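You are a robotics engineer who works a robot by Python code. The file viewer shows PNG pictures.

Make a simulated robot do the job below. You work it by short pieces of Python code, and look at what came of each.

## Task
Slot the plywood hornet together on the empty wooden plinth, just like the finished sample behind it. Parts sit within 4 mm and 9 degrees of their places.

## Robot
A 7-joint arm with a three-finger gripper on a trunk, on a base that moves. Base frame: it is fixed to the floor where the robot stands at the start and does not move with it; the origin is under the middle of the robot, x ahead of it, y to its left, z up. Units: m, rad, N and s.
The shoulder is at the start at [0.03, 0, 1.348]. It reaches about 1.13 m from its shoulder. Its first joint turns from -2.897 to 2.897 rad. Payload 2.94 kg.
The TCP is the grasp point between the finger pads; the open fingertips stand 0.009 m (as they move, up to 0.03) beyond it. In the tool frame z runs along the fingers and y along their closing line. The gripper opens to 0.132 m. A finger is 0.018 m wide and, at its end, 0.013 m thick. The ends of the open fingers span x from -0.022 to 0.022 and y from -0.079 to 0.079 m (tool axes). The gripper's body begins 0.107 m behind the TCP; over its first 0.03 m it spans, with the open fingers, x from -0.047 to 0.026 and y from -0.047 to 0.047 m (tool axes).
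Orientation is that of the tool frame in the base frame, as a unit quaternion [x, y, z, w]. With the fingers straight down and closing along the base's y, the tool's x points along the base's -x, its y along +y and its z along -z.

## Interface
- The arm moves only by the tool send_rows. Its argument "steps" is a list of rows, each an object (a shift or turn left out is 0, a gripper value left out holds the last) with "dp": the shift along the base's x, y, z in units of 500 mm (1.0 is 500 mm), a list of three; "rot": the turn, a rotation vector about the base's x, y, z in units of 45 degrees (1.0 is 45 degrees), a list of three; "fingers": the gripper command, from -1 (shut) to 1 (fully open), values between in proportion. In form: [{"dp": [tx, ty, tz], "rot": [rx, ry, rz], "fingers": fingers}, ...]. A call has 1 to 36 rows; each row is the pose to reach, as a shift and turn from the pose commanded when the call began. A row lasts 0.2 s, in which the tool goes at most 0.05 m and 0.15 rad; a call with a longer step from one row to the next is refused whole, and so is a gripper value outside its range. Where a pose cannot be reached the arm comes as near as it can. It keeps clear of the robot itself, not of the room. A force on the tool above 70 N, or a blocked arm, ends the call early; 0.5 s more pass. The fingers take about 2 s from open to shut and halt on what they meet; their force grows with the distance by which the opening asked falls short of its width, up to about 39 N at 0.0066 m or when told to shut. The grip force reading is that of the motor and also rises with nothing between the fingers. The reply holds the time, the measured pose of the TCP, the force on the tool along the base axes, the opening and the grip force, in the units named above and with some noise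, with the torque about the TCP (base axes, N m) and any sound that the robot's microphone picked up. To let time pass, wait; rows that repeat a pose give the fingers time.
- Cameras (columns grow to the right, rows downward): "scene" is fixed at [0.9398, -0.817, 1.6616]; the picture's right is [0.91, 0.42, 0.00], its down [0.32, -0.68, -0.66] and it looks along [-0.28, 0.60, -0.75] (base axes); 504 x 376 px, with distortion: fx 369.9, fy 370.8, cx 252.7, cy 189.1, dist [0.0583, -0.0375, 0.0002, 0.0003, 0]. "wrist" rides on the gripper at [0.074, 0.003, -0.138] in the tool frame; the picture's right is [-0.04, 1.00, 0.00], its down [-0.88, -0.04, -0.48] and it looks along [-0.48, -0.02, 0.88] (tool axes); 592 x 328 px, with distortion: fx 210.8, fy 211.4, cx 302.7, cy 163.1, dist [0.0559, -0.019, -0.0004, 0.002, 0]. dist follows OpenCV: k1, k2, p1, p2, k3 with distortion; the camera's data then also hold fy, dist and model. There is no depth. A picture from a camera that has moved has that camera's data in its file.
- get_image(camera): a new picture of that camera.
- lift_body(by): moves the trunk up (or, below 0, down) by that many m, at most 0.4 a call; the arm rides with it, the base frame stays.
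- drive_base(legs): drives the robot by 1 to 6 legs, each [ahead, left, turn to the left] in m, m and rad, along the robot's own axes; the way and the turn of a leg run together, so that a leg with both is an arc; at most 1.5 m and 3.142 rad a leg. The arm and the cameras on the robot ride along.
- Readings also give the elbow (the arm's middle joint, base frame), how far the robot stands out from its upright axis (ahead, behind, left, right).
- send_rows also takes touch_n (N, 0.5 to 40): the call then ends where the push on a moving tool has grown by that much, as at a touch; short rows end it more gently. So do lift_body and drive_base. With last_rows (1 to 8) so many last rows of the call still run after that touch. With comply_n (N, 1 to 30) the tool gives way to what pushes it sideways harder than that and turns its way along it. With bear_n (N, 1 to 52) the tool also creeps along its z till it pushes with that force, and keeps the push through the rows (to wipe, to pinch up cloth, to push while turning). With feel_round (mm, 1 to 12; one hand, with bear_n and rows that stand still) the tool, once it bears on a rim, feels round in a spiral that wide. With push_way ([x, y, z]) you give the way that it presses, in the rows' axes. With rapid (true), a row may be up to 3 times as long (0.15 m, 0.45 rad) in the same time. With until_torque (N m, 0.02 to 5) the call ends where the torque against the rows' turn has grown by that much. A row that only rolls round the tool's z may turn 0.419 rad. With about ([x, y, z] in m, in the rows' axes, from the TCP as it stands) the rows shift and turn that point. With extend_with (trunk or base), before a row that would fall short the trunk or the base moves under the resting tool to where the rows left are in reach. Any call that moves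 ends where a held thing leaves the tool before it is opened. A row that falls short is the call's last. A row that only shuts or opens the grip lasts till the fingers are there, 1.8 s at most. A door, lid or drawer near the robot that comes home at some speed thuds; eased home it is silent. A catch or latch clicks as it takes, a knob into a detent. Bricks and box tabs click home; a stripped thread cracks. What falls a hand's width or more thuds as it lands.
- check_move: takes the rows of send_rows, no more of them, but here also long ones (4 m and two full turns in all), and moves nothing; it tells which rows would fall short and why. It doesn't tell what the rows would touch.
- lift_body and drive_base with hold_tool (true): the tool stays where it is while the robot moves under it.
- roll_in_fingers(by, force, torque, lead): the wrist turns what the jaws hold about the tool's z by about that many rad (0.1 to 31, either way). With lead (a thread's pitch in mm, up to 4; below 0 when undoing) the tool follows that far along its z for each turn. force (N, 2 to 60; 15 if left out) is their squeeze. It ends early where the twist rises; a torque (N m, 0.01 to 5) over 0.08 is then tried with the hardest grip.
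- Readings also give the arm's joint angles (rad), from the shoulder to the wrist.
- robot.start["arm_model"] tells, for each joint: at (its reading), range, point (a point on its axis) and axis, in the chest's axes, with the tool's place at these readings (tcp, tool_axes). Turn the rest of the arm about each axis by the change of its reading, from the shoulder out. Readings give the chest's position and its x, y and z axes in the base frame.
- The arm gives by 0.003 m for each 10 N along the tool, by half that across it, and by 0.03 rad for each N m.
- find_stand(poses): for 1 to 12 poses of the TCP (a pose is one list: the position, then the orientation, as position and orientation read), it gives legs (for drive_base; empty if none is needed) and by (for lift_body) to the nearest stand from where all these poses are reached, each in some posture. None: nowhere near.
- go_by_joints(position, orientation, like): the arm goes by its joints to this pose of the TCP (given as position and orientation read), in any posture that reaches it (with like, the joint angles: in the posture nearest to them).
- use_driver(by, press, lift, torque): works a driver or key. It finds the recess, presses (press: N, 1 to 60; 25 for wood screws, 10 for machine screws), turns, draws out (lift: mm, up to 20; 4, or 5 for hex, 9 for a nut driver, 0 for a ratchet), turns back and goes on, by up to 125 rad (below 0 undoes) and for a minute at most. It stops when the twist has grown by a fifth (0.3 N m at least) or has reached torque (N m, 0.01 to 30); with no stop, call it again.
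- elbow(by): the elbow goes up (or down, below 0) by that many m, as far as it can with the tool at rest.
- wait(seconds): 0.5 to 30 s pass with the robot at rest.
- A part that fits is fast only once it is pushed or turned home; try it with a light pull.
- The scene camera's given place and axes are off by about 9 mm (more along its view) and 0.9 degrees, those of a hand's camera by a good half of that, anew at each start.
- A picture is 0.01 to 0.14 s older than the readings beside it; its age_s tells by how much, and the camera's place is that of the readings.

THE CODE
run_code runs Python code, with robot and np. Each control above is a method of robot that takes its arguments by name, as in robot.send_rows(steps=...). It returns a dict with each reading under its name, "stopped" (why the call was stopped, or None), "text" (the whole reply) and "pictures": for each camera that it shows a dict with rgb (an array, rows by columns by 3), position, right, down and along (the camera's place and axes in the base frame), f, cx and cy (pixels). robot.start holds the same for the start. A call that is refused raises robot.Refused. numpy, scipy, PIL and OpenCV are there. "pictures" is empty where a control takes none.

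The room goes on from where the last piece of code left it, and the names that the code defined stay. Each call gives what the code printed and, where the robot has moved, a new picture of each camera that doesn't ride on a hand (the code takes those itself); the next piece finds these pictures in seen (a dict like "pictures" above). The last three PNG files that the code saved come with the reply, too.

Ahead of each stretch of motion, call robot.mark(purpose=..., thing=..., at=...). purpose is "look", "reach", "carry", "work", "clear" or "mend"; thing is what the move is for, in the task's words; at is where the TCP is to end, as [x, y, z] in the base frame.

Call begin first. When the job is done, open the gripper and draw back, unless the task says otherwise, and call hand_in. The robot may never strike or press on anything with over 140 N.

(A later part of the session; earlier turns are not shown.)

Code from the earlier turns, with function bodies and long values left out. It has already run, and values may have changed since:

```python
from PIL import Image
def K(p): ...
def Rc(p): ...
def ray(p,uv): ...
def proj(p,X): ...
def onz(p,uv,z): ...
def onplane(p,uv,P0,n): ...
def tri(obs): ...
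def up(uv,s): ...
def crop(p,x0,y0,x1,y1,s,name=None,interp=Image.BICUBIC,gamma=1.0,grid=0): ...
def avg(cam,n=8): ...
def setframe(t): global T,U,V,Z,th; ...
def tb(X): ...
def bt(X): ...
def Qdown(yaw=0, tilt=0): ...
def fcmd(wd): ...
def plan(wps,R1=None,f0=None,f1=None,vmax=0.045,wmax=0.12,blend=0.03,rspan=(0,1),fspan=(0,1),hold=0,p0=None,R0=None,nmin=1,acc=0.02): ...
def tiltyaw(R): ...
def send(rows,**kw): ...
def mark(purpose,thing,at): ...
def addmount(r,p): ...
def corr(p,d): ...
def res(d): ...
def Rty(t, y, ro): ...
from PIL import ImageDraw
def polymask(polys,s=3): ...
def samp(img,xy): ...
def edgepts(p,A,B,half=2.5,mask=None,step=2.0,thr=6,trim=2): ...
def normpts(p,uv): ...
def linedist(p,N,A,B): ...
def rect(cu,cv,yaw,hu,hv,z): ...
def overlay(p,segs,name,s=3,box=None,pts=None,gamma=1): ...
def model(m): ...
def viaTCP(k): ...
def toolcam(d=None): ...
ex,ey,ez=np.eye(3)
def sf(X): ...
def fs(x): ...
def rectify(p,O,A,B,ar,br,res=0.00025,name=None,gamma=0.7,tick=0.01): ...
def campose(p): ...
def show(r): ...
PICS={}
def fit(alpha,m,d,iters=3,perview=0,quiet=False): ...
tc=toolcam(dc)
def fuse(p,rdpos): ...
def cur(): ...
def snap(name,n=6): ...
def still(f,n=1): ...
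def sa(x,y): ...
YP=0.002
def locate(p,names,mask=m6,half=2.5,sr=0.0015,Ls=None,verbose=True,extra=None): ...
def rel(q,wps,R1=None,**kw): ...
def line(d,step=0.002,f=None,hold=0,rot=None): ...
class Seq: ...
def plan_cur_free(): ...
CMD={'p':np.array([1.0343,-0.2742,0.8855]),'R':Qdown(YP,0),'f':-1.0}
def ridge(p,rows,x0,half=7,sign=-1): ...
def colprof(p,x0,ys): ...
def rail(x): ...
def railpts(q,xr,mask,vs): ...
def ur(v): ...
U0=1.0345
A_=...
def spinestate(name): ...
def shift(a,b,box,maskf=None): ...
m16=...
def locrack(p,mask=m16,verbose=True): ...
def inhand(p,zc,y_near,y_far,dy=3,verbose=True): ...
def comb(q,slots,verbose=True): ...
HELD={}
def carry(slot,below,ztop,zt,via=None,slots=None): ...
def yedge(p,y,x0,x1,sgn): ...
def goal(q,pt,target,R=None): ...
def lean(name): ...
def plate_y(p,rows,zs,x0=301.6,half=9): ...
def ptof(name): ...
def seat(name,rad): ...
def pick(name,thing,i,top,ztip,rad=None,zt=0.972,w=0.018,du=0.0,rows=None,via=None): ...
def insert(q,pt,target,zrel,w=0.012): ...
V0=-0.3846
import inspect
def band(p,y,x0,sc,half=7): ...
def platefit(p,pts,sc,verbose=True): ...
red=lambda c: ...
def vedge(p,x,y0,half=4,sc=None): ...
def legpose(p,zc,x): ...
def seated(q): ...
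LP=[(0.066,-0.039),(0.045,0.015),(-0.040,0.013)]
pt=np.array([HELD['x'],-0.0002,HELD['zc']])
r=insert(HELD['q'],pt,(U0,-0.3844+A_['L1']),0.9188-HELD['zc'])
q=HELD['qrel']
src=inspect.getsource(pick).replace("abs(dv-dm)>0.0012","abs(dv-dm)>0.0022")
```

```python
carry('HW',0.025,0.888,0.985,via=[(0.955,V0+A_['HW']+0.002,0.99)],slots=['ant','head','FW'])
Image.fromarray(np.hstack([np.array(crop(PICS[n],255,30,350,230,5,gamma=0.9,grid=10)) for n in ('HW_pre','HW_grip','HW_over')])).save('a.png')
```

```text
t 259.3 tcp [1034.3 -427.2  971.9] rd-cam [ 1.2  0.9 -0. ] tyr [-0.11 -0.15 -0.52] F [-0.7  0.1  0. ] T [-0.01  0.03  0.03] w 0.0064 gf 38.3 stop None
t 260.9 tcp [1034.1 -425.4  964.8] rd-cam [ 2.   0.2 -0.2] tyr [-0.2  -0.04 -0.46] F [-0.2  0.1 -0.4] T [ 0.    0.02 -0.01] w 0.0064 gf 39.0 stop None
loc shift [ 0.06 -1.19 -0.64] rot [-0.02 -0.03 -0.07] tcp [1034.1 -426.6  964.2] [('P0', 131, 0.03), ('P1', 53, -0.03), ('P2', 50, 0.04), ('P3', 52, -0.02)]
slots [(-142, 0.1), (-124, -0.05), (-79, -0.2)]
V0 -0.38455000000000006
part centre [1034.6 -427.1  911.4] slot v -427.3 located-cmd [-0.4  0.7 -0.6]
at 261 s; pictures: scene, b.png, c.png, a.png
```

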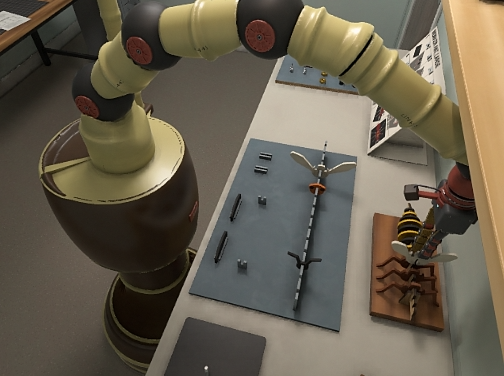

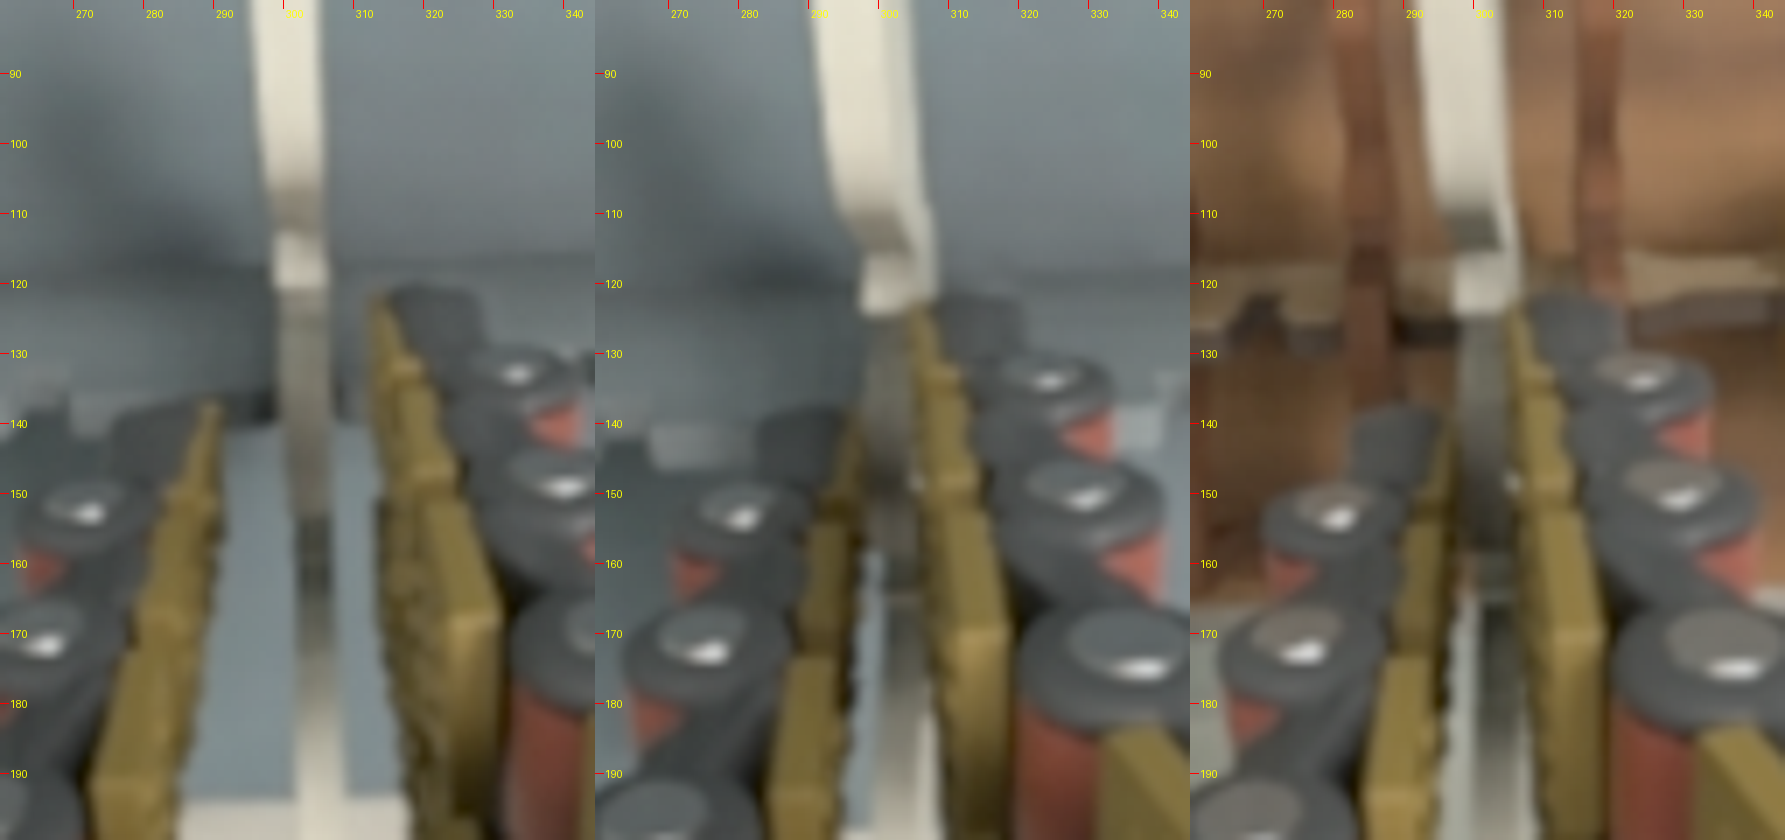

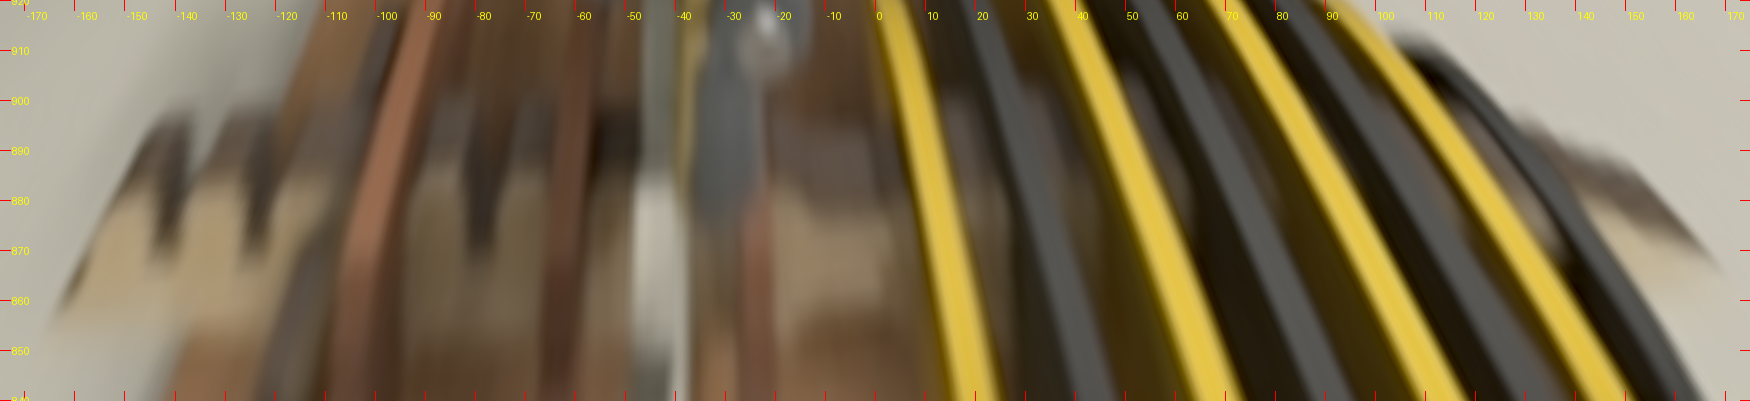

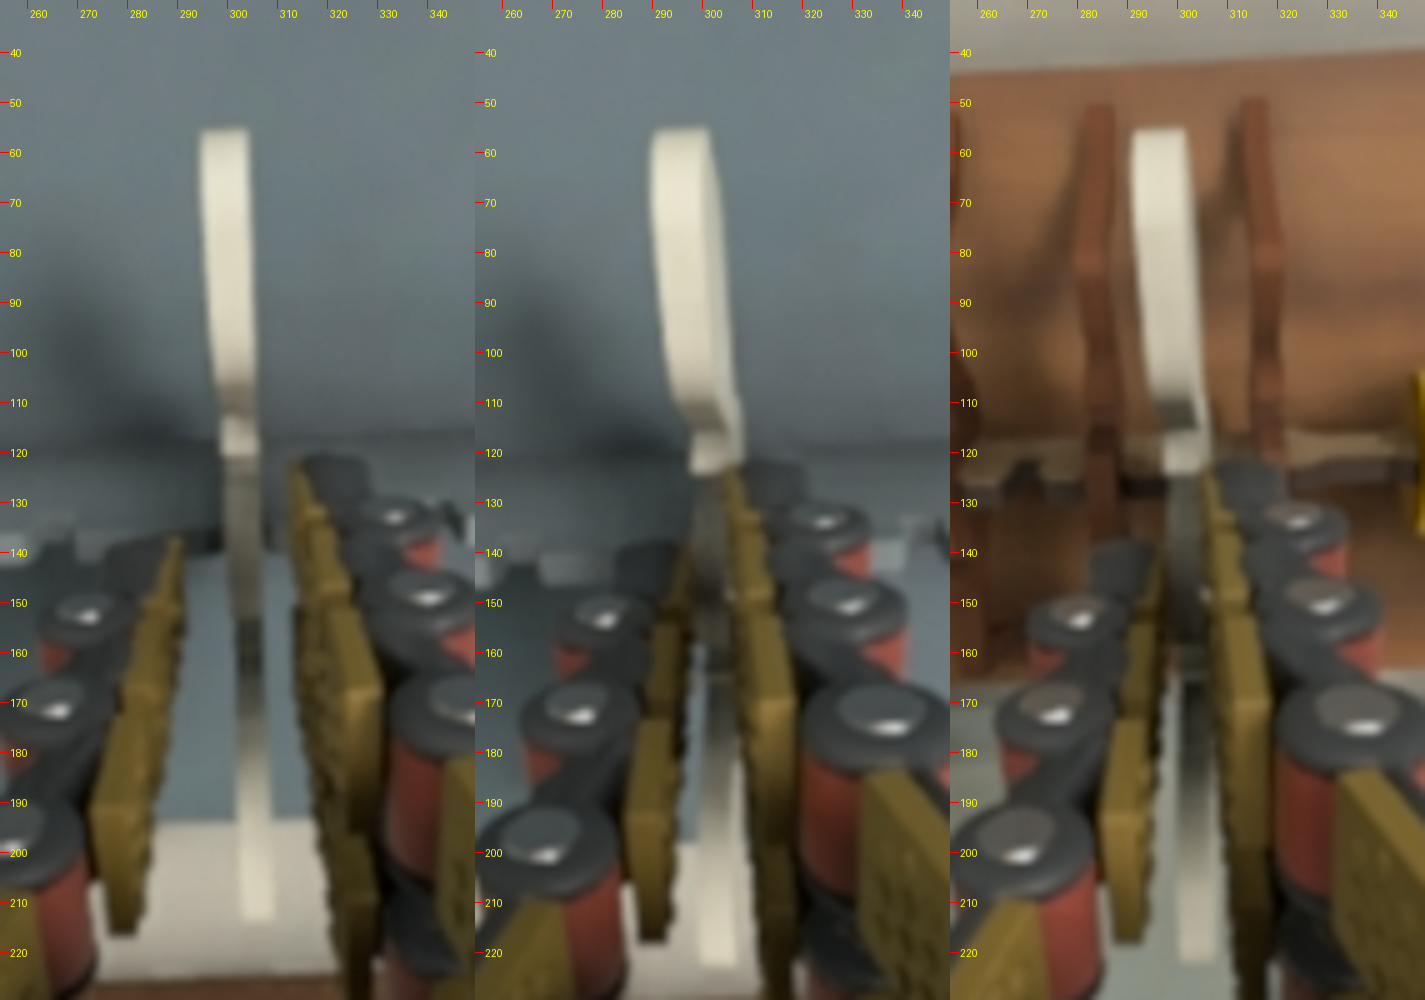

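```python
p=PICS['HW_over']; zc=HELD['zc']
lum=lambda c:c.sum(1)
for (dx,dz) in ((0.060,0.043),(-0.060,0.043)):
    P=np.array([HELD['x']+dx,0,zc-dz]); uv=proj(tc,P[None])[0]; m,w=band(p,uv[1],uv[0]-2,lum,half=9); we=0.006/((P-tc['position'])@tc['along'])*211
    print(uv.round(1),'band',round(m,1),round(w,1),'expected width %.1f'%we,'y from the left edge %.2f'%(onplane(tc,(m-w/2+we/2,uv[1]),[0,0,P[2]],ez)[0,1]*1000))
pt=np.array([HELD['x'],0.0007,zc])
r=insert(HELD['q'],pt,(U0,-0.3845+A_['HW']),0.9272-zc)
print(r['stopped'], r['ft_force'])
Image.fromarray(np.hstack([np.array(crop(PICS[n],255,30,350,230,5,gamma=0.9,grid=10)) for n in ('HW_in','HW_rel') if n in PICS])).save('b.png')
```

```text
[298.5  73.4] band 297.4 12.2 expected width 9.5 y from the left edge -1.52
[305.  218.8] band 305.5 10.2 expected width 6.7 y from the left edge -1.13
t 263.1 tcp [1034.1 -426.7  941.3] rd-cam [1.5 1.5 0.2] tyr [-0.21 -0.07 -0.51] F [ 0.2 -0.3  0.8] T [-0.01 -0.02  0.  ] w 0.0064 gf 38.3 stop stopped in row 9: the force on the tool changed by as much as was asked; the commanded pose now lies on the row's line, as far along as the tool got
    ["stopped in row 9: the force on the tool changed by as much as was asked; the commanded pose now lies on the row's line, as far along as the tool got"]
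   STOPPED; commanded height taken from the reading
loc shift [-0.8  -1.13 -0.17] rot [-0.   -0.02 -0.06] tcp [1033.3 -427.9  941.2] [('P0', 143, 0.02), ('P1', 60, -0.02), ('P2', 55, 0.03), ('P3', 58, -0.0)]
part centre [1033.8 -427.6  893.4] aim [1034.5 -427.2] bias [-1.3  0.1]
stopped in row 9: the force on the tool changed by as much as was asked; the commanded pose now lies on the row's line, as far along as the tool got [0.3, -0.3, 0.8]
at 263 s; pictures: scene, a.png, b.png
```

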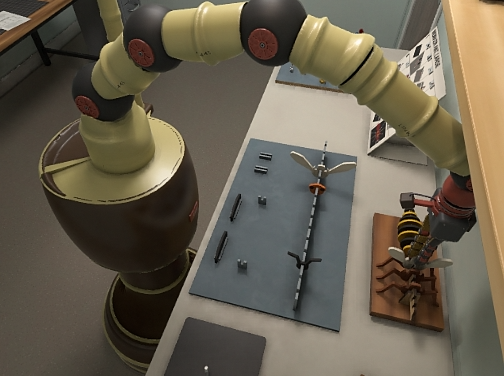

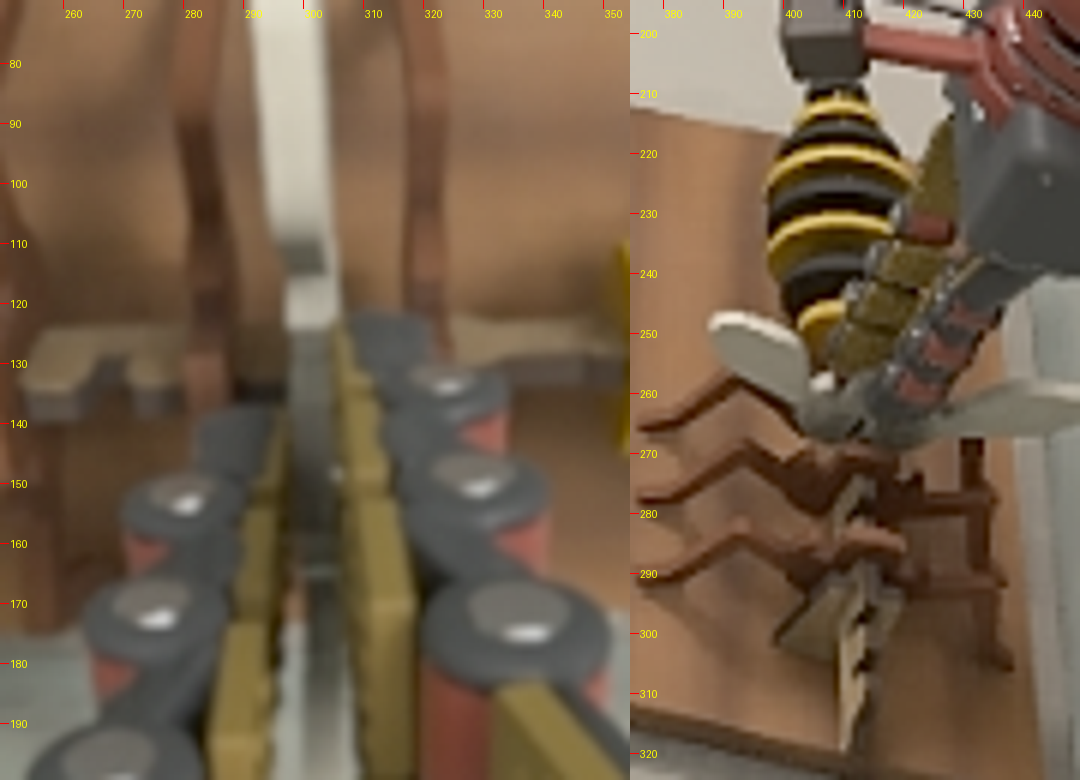

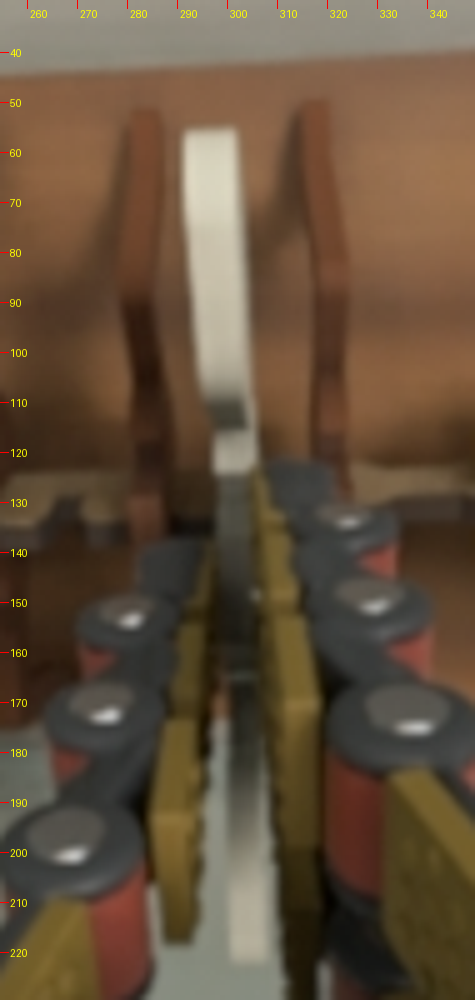

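```python
def topview(q,z,name=None,ar=(-0.17,0.03),br=(-0.025,0.025),res=0.00012):
    im=rectify(q,bt((U0,-0.3845,z)),V,-U,ar,br,res=res,tick=0.005); d=ImageDraw.Draw(im)
    for b in (-0.003,0.003):
        Y=(br[1]-b)/res
        for X in range(0,im.size[0],16): d.line([(X,Y),(X+3,Y)],fill=(0,255,255))
    if name: im.save(name)
    return im
qs=[locate(PICS[n],['P0','P1','P2','P3'],verbose=False) for n in ('L1_over','HW_over','HW_in')]
Image.fromarray(np.vstack([np.array(topview(q,0.886)) for q in qs])).save('a.png')
s=avg('scene',10); crop(s,370,195,460,325,9,gamma=0.7,grid=10).save('b.png')
print(CMD['p'],tb(cur()[0]))
```

```text
[ 1.0346 -0.4279  0.9413] [ 1.0341 -0.4267  0.9413]
at 263 s; pictures: a.png, b.png
```

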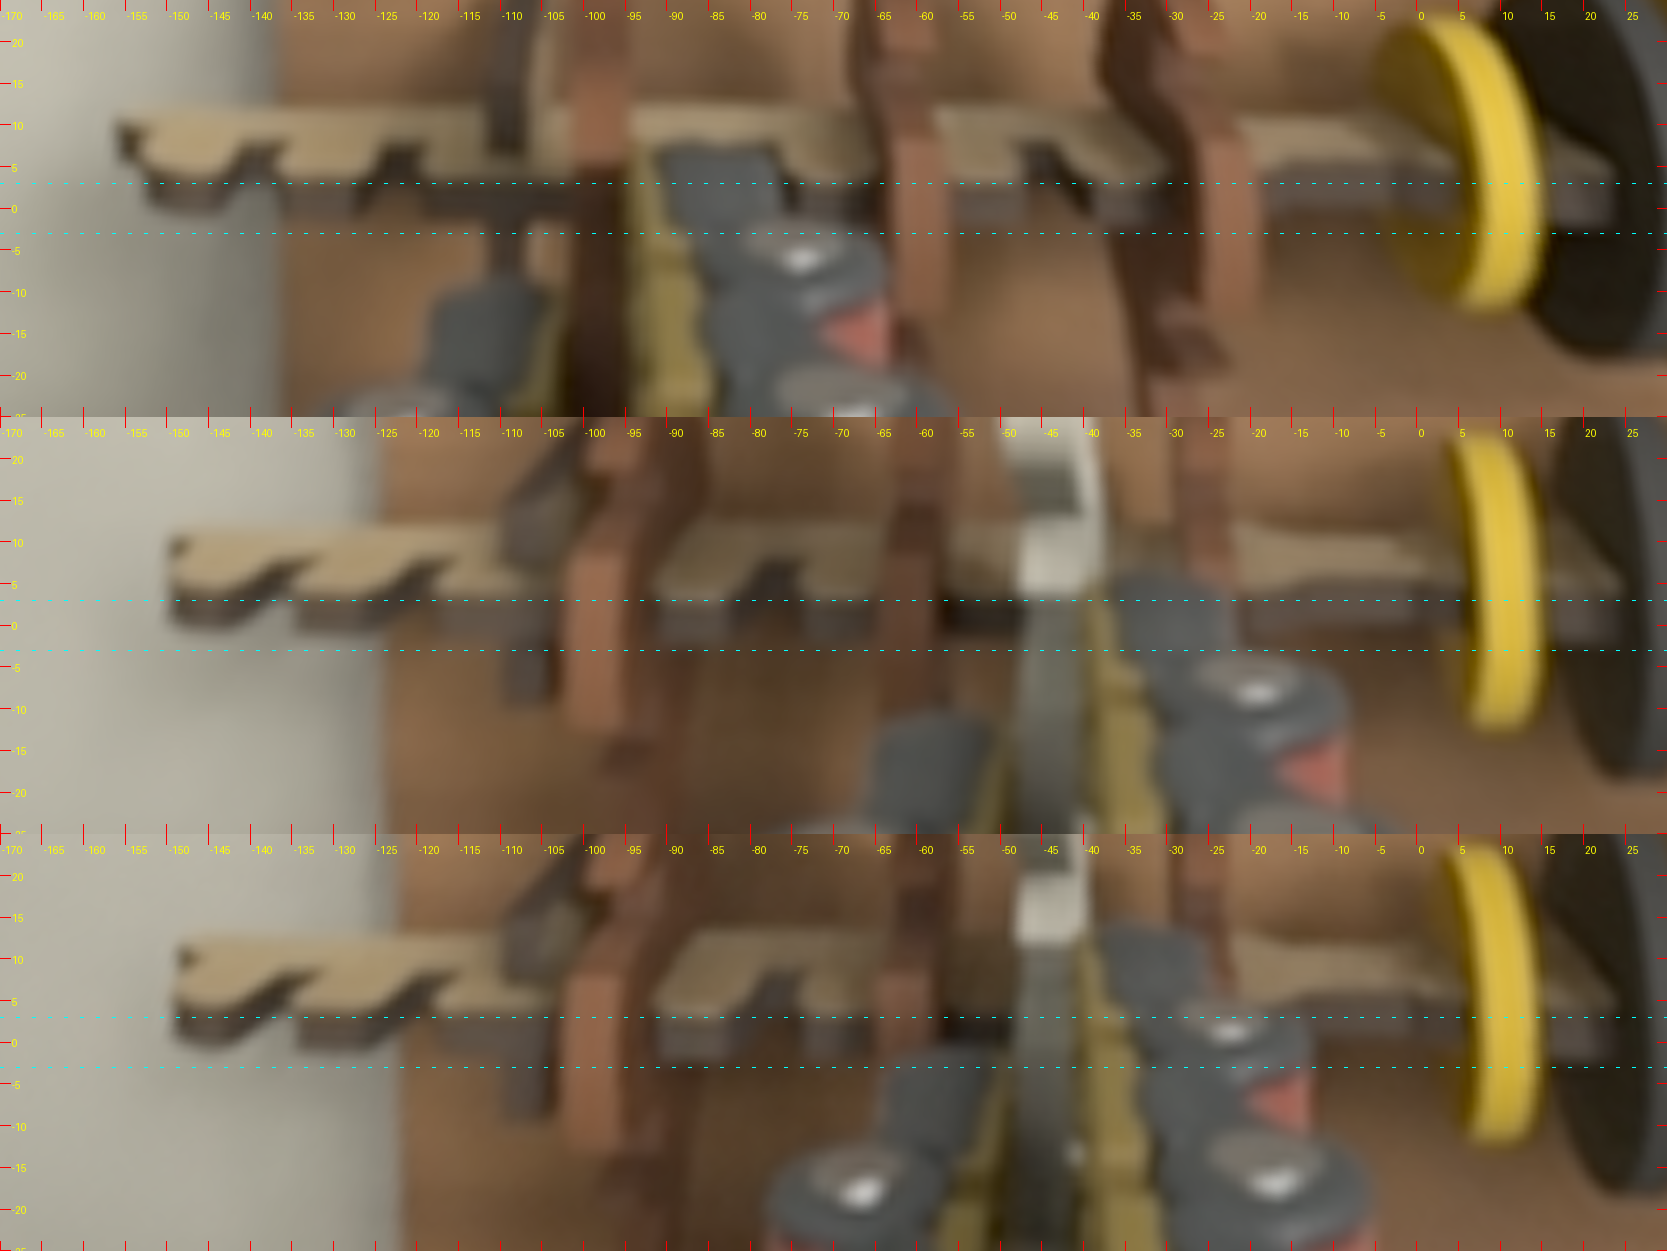

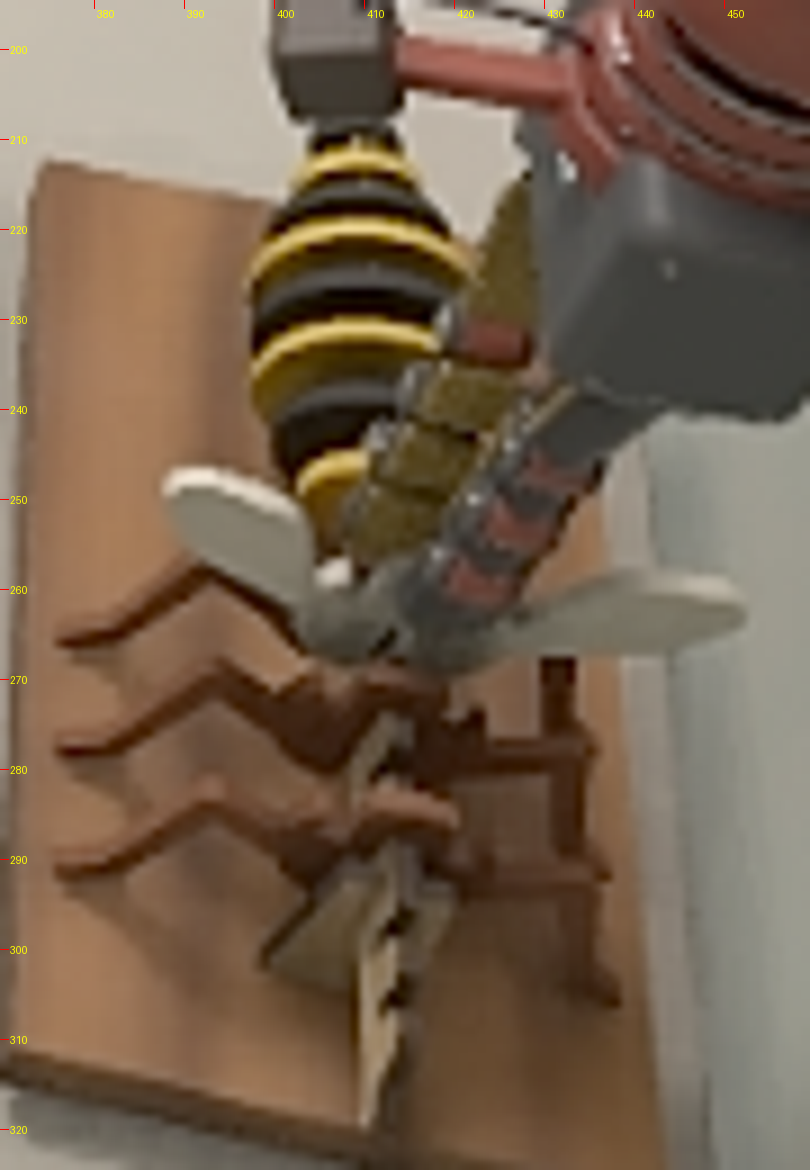

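```python
def finish(tg,pt,target,w=0.012,touch=2.5,first=None):
    mark('work',HELD['thing']+' into its slot',tg); s=Seq()
    if first is not None: s.lin(first,0.002)
    r=s.lin(tg,0.003).go(touch_n=touch)
    p=snap(HELD['name']+'_in',3); q=locate(p,['P0','P1','P2','P3']); HELD['qin']=q
    print('part centre',(tb(q['tp']+q['tR'].apply(pt))*1000).round(1),'aim',np.round(np.array(target)*1000,1)); ims=[crop(p,250,40,355,230,5,gamma=0.8,grid=10)]
    if not r['stopped']:
        mark('clear',HELD['thing'],CMD['p']); Seq().grip(w).go()
        p=snap(HELD['name']+'_rel',3); ims.append(crop(p,250,40,355,230,5,gamma=0.8,grid=10)); HELD['qrel']=locate(p,['P0','P1','P2','P3'],mask=m16,verbose=False)
    s1=avg('scene',6); ims.append(crop(s1,370,170,470,360,5,gamma=0.7,grid=10))
    Image.fromarray(np.hstack([np.array(x) for x in ims])).save('a.png'); return r
p0=CMD['p'].copy()
r=finish(np.array((p0[0]+0.001,p0[1]+0.0001,0.9275)),pt,(U0,-0.3845+A_['HW']),first=p0+[0.001,0.0001,0])
```

```text
t 264.7 tcp [1034.  -426.6  927.3] rd-cam [0.9 1.1 0.8] tyr [ 0.   -0.1  -0.55] F [ 0.3 -0.2 -0.3] T [ 0.04 -0.02 -0.01] w 0.0064 gf 38.0 stop None
loc shift [ 0.23 -0.63 -0.31] rot [ 0.01 -0.   -0.04] tcp [1034.3 -427.3  927. ] [('P0', 153, -0.01), ('P1', 55, 0.01), ('P2', 54, -0.03), ('P3', 63, 0.01)]
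part centre [1034.9 -427.   879.3] aim [1034.5 -427.2]
t 265.9 tcp [1033.9 -426.8  928.2] rd-cam [ 0.8  1.  -0.1] tyr [-0.11  0.2  -0.31] F [-1.2 -0.7  0. ] T [0.03 0.03 0.03] w 0.012 gf 0.0 stop None
    ['mean force: [-0.1, 0.06, 0.08]']
at 266 s; pictures: scene, a.png
```

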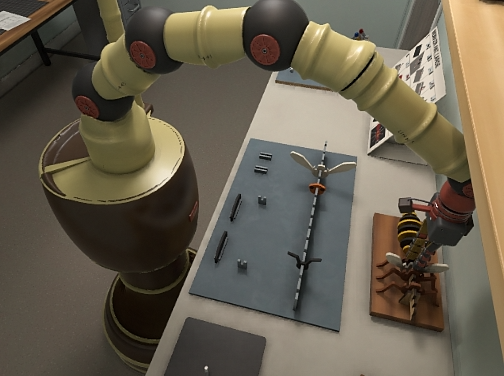

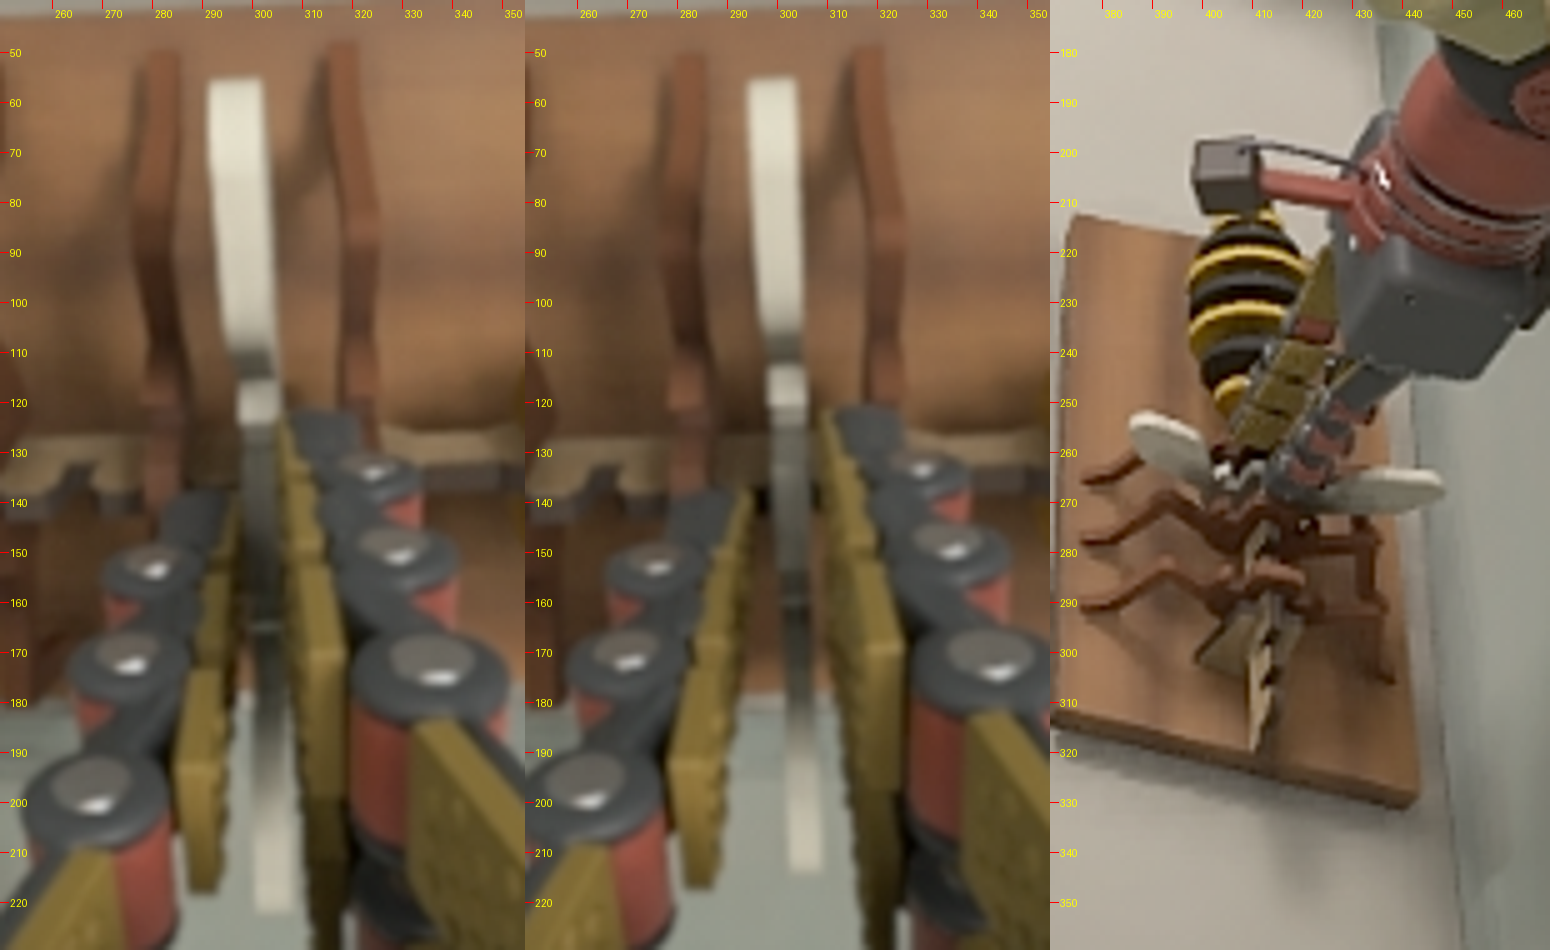

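```python
DV=-0.0003
pick('FW','fore wings',11,0.882,0.873,rows=[(0.05,0.897),(-0.05,0.897)],zt=0.98)
print(HELD['zc'],HELD['x'])
Image.fromarray(np.hstack([np.array(crop(PICS[n],255,0,350,270,4,gamma=0.9,grid=10)) for n in ('FW_pre','FW_grip')])).save('a.png')
```

```text
t 269.8 tcp [ 785.1 -141.7  932.9] rd-cam [1.4 0.6 0.1] tyr [-0.33 -0.27 -0.18] F [ 0.2  0.8 -0.4] T [0.02 0.03 0.01] w 0.018 gf 0.0 stop None
t 270.8 tcp [ 783.6 -143.7  918.3] rd-cam [1.  0.8 0.8] tyr [-0.33 -0.32 -0.2 ] F [ 0.3  0.2 -0.7] T [-0.    0.03 -0.02] w 0.018 gf 0.1 stop None
loc shift [-0.86  0.59 -0.28] rot [ 0.05  0.01 -0.05] tcp [ 782.8 -143.1  918. ] [('T1', 90, 0.02), ('T2', 138, -0.02)]
rail pts 112 offset mm -0.36 slope deg -0.06 rail top in tool [-0.6  0.1 52.3]
plate [[299.7, 8.6, 0.0002], [304.45, 6.1, 0.0]] offset seen 0.10, by the map -0.11
t 272.3 tcp [ 785.6 -143.   903.7] rd-cam [ 1.3  1.1 -0.1] tyr [-0.49 -0.4  -0.27] F [ 0.4  0.2 -0.1] T [-0.03  0.06 -0.01] w 0.0129 gf 0.1 stop None
t 273.4 tcp [ 783.8 -143.2  904.8] rd-cam [1.7 0.8 0.7] tyr [-0.08 -0.39 -0.2 ] F [0.7 0.6 0.4] T [ 0.04 -0.01 -0.01] w 0.0062 gf 38.2 stop None
    ['mean force: [0.07, -0.08, 0.05]']
loc shift [-0.61 -0.37 -0.7 ] rot [ 0.01  0.01 -0.02] tcp [ 783.2 -143.6  904.1] [('T1', 90, -0.01), ('T2', 140, -0.01)]
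rail pts 109 offset mm -0.63 slope deg -0.05 rail top in tool [ 0.4  0.1 38.4]
0.04761469789114836 0.000392697503529003
at 273 s; pictures: scene, a.png
```

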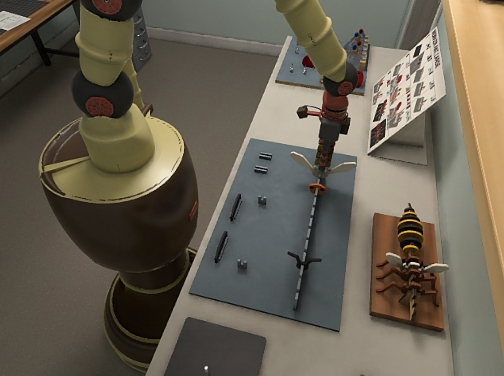

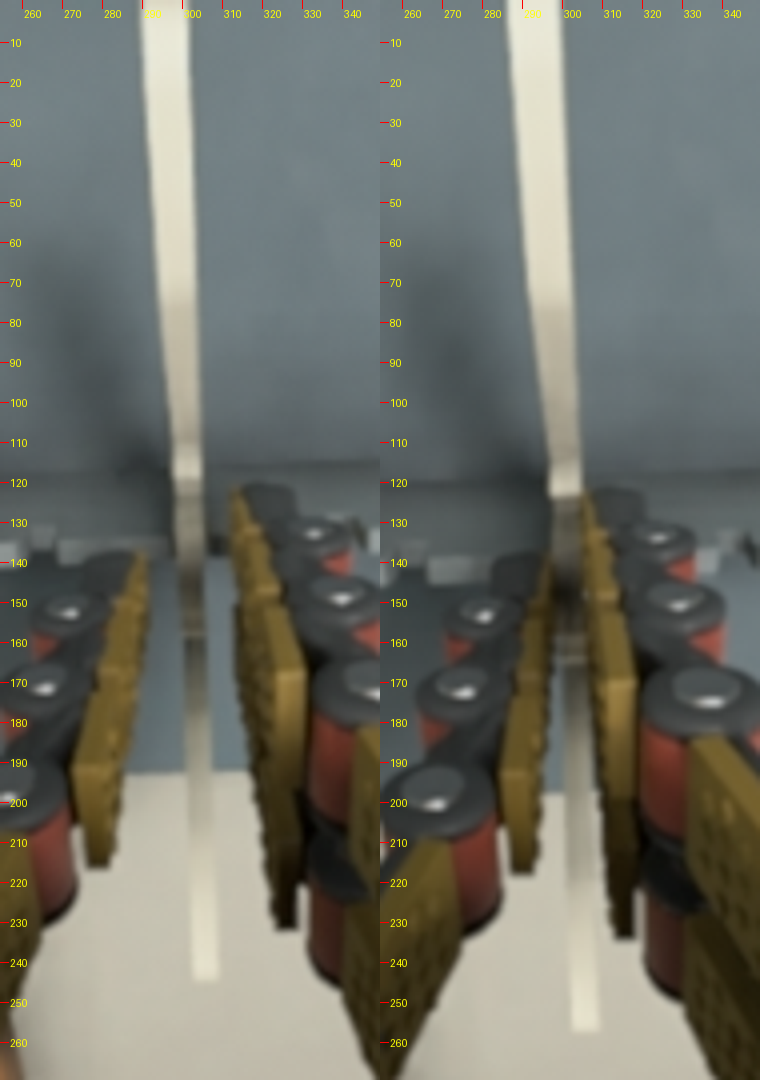

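```python
def carry(slot,below,ztop,zt,via=None,slots=None,du=0.0007):
    zc=HELD['zc']; tg=np.array((U0+du+HELD['x'],V0+A_[slot],ztop+0.004+below+zc)); p0=CMD['p']
    mark('carry',HELD['thing']+' to its slot in the spine',tg)
    wps=[(p0[0],p0[1],zt)]+(via or [(0.955,tg[1],zt)])+[(tg[0]-0.005,tg[1],min(tg[2]+0.022,0.985)),tg+[-0.001,0,0.009]]
    Seq().path(wps,Qdown(YP,0),blend=[0.035]+[0.05]*(len(wps)-3)+[0.012],acc=0.015,rspan=(0.2,0.9)).go()
    Seq().path([tg],acc=0.008,hold=1).go()
    p=snap(HELD['name']+'_over'); q=locate(p,['P0','P1','P2','P3']); HELD['q']=q
    topview(q,0.886,name='c.png')
    if slots: print('V0',comb(q,[A_[k] for k in slots]))
    Xc=tb(q['tp']+q['tR'].apply([HELD['x'],0,zc+0.005])); HELD['Xc']=Xc; print('part centre',(Xc*1000).round(1),'slot v %.1f'%((V0+A_[slot])*1000),'located-cmd',((tb(q['tp'])-CMD['p'])*1000).round(1))
carry('FW',0.025,0.888,0.99,via=[(0.93,V0+A_['FW']+0.008,0.998)],slots=['ant','head'])
Image.fromarray(np.hstack([np.array(crop(PICS[n],255,0,350,270,4,gamma=0.9,grid=10)) for n in ('FW_pre','FW_grip','FW_over')])).save('a.png')
for n in ('FW_pre','FW_grip','FW_over'): print(n,[round(vedge(PICS[n],x,y),1) for x,y in ({'FW_pre':((301.5,119),(306,244.5))}.get(n,((301,123.3),(306,257))))])
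```

```text
t 277.6 tcp [1032.3 -461.9  973.4] rd-cam [ 0.7  0.9 -0.5] tyr [-0.28  0.14 -0.29] F [-0.3 -0.1 -0.4] T [0.01 0.02 0.02] w 0.0062 gf 38.5 stop None
t 278.4 tcp [1034.1 -462.2  965.9] rd-cam [1.3 0.6 0.6] tyr [-0.3   0.31 -0.36] F [ 0.2 -0.4 -0.3] T [-0.01  0.02  0.02] w 0.0062 gf 37.5 stop None
loc shift [-0.39 -0.93 -0.4 ] rot [-0.02 -0.01 -0.08] tcp [1033.7 -463.2  965.5] [('P0', 126, 0.02), ('P1', 48, -0.02), ('P2', 52, 0.03), ('P3', 52, -0.01)]
slots [(-142, 0.35), (-124, 0.2)]
V0 -0.38422500000000004
part centre [1033.1 -463.5  912.9] slot v -463.3 located-cmd [-1.9  0.1  0.9]
FW_pre [np.float64(119.0), np.float64(244.6)]
FW_grip [np.float64(123.5), np.float64(257.4)]
FW_over [np.float64(123.5), np.float64(256.2)]
at 278 s; pictures: scene, c.png, a.png
```

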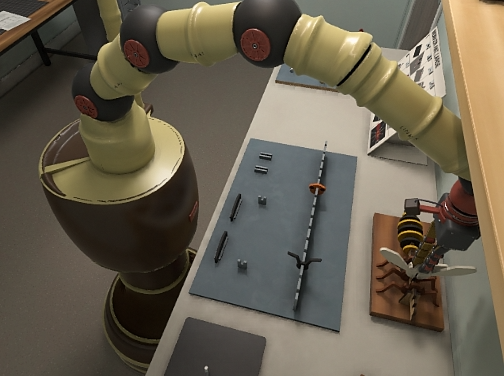

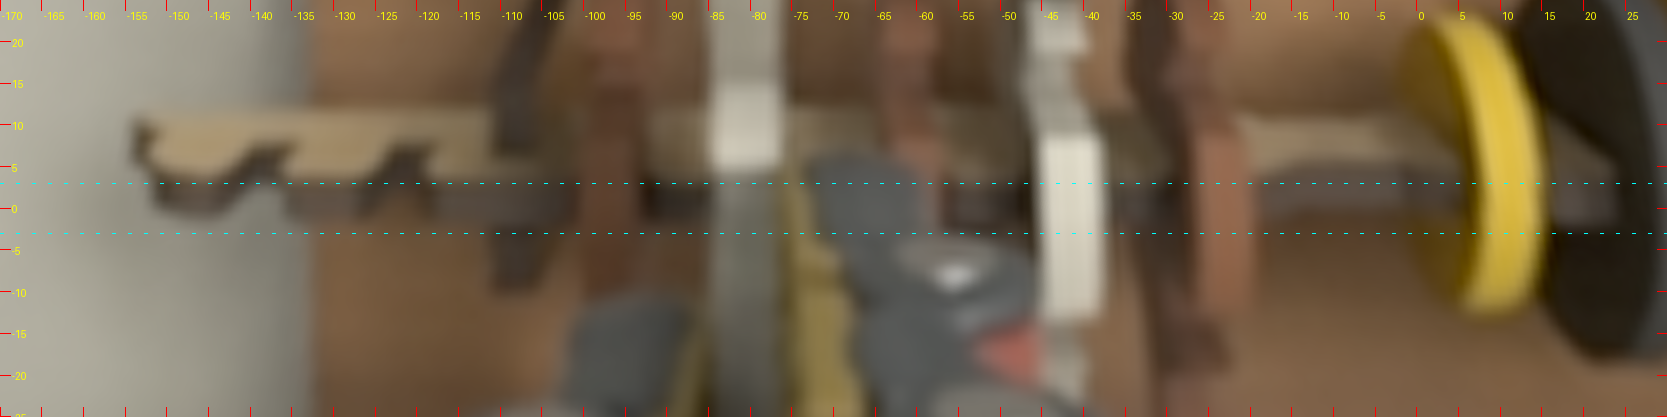

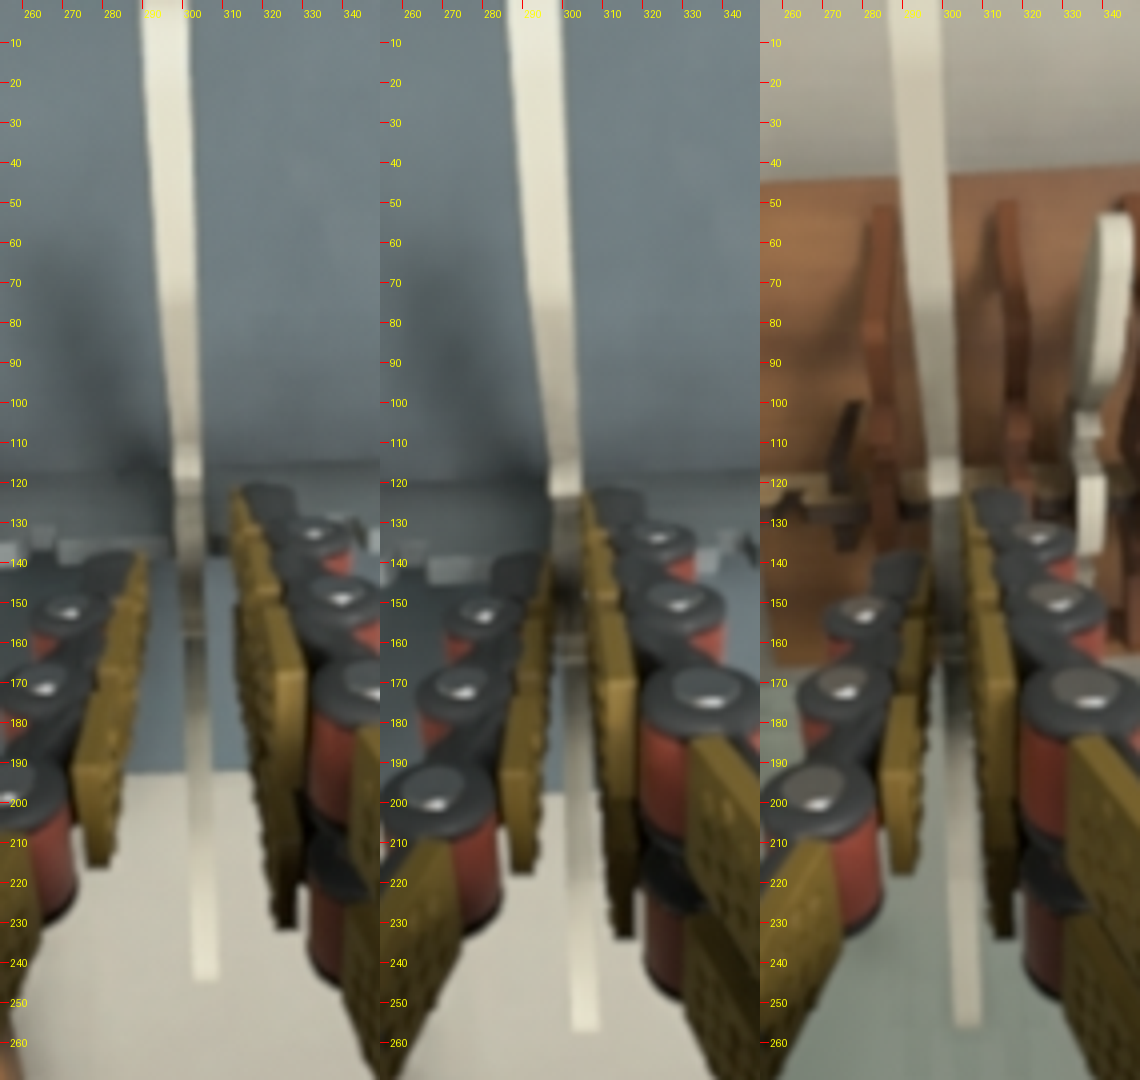

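```python
pt=np.array([HELD['x']+0.0006,0.0001,HELD['zc']])
r=insert(HELD['q'],pt,(U0-0.0001,-0.3844+A_['FW']),0.9272-HELD['zc'])
print(r['stopped'], r['ft_force'])
Image.fromarray(np.hstack([np.array(crop(PICS[n],255,0,350,270,4,gamma=0.9,grid=10)) for n in ('FW_in','FW_rel') if n in PICS])).save('b.png')
```

```text
t 281.0 tcp [1037.5 -461.3  927.7] rd-cam [1.4 0.4 0. ] tyr [-0.38  0.17 -0.29] F [ 1.   0.  -0.2] T [ 0.02 -0.    0.  ] w 0.0062 gf 38.7 stop None
loc shift [-0.05 -0.98 -0.73] rot [-0.02 -0.02 -0.01] tcp [1037.4 -462.3  926.9] [('P0', 150, 0.0), ('P1', 57, 0.0), ('P2', 59, -0.01), ('P3', 59, 0.0)]
part centre [1036.1 -462.5  879.3] aim [1034.4 -463.1] bias [0.5 0.7]
t 281.7 tcp [1038.5 -459.8  927.2] rd-cam [0.9 0.9 0.6] tyr [-0.35  0.27 -0.3 ] F [-0.4  0.2  0. ] T [0.   0.01 0.  ] w 0.0122 gf 0.0 stop None
    ['mean force: [-0.08, -0.07, -0.09]']
None [1.0, 0.2, -0.2]
at 282 s; pictures: scene, a.png, b.png
```

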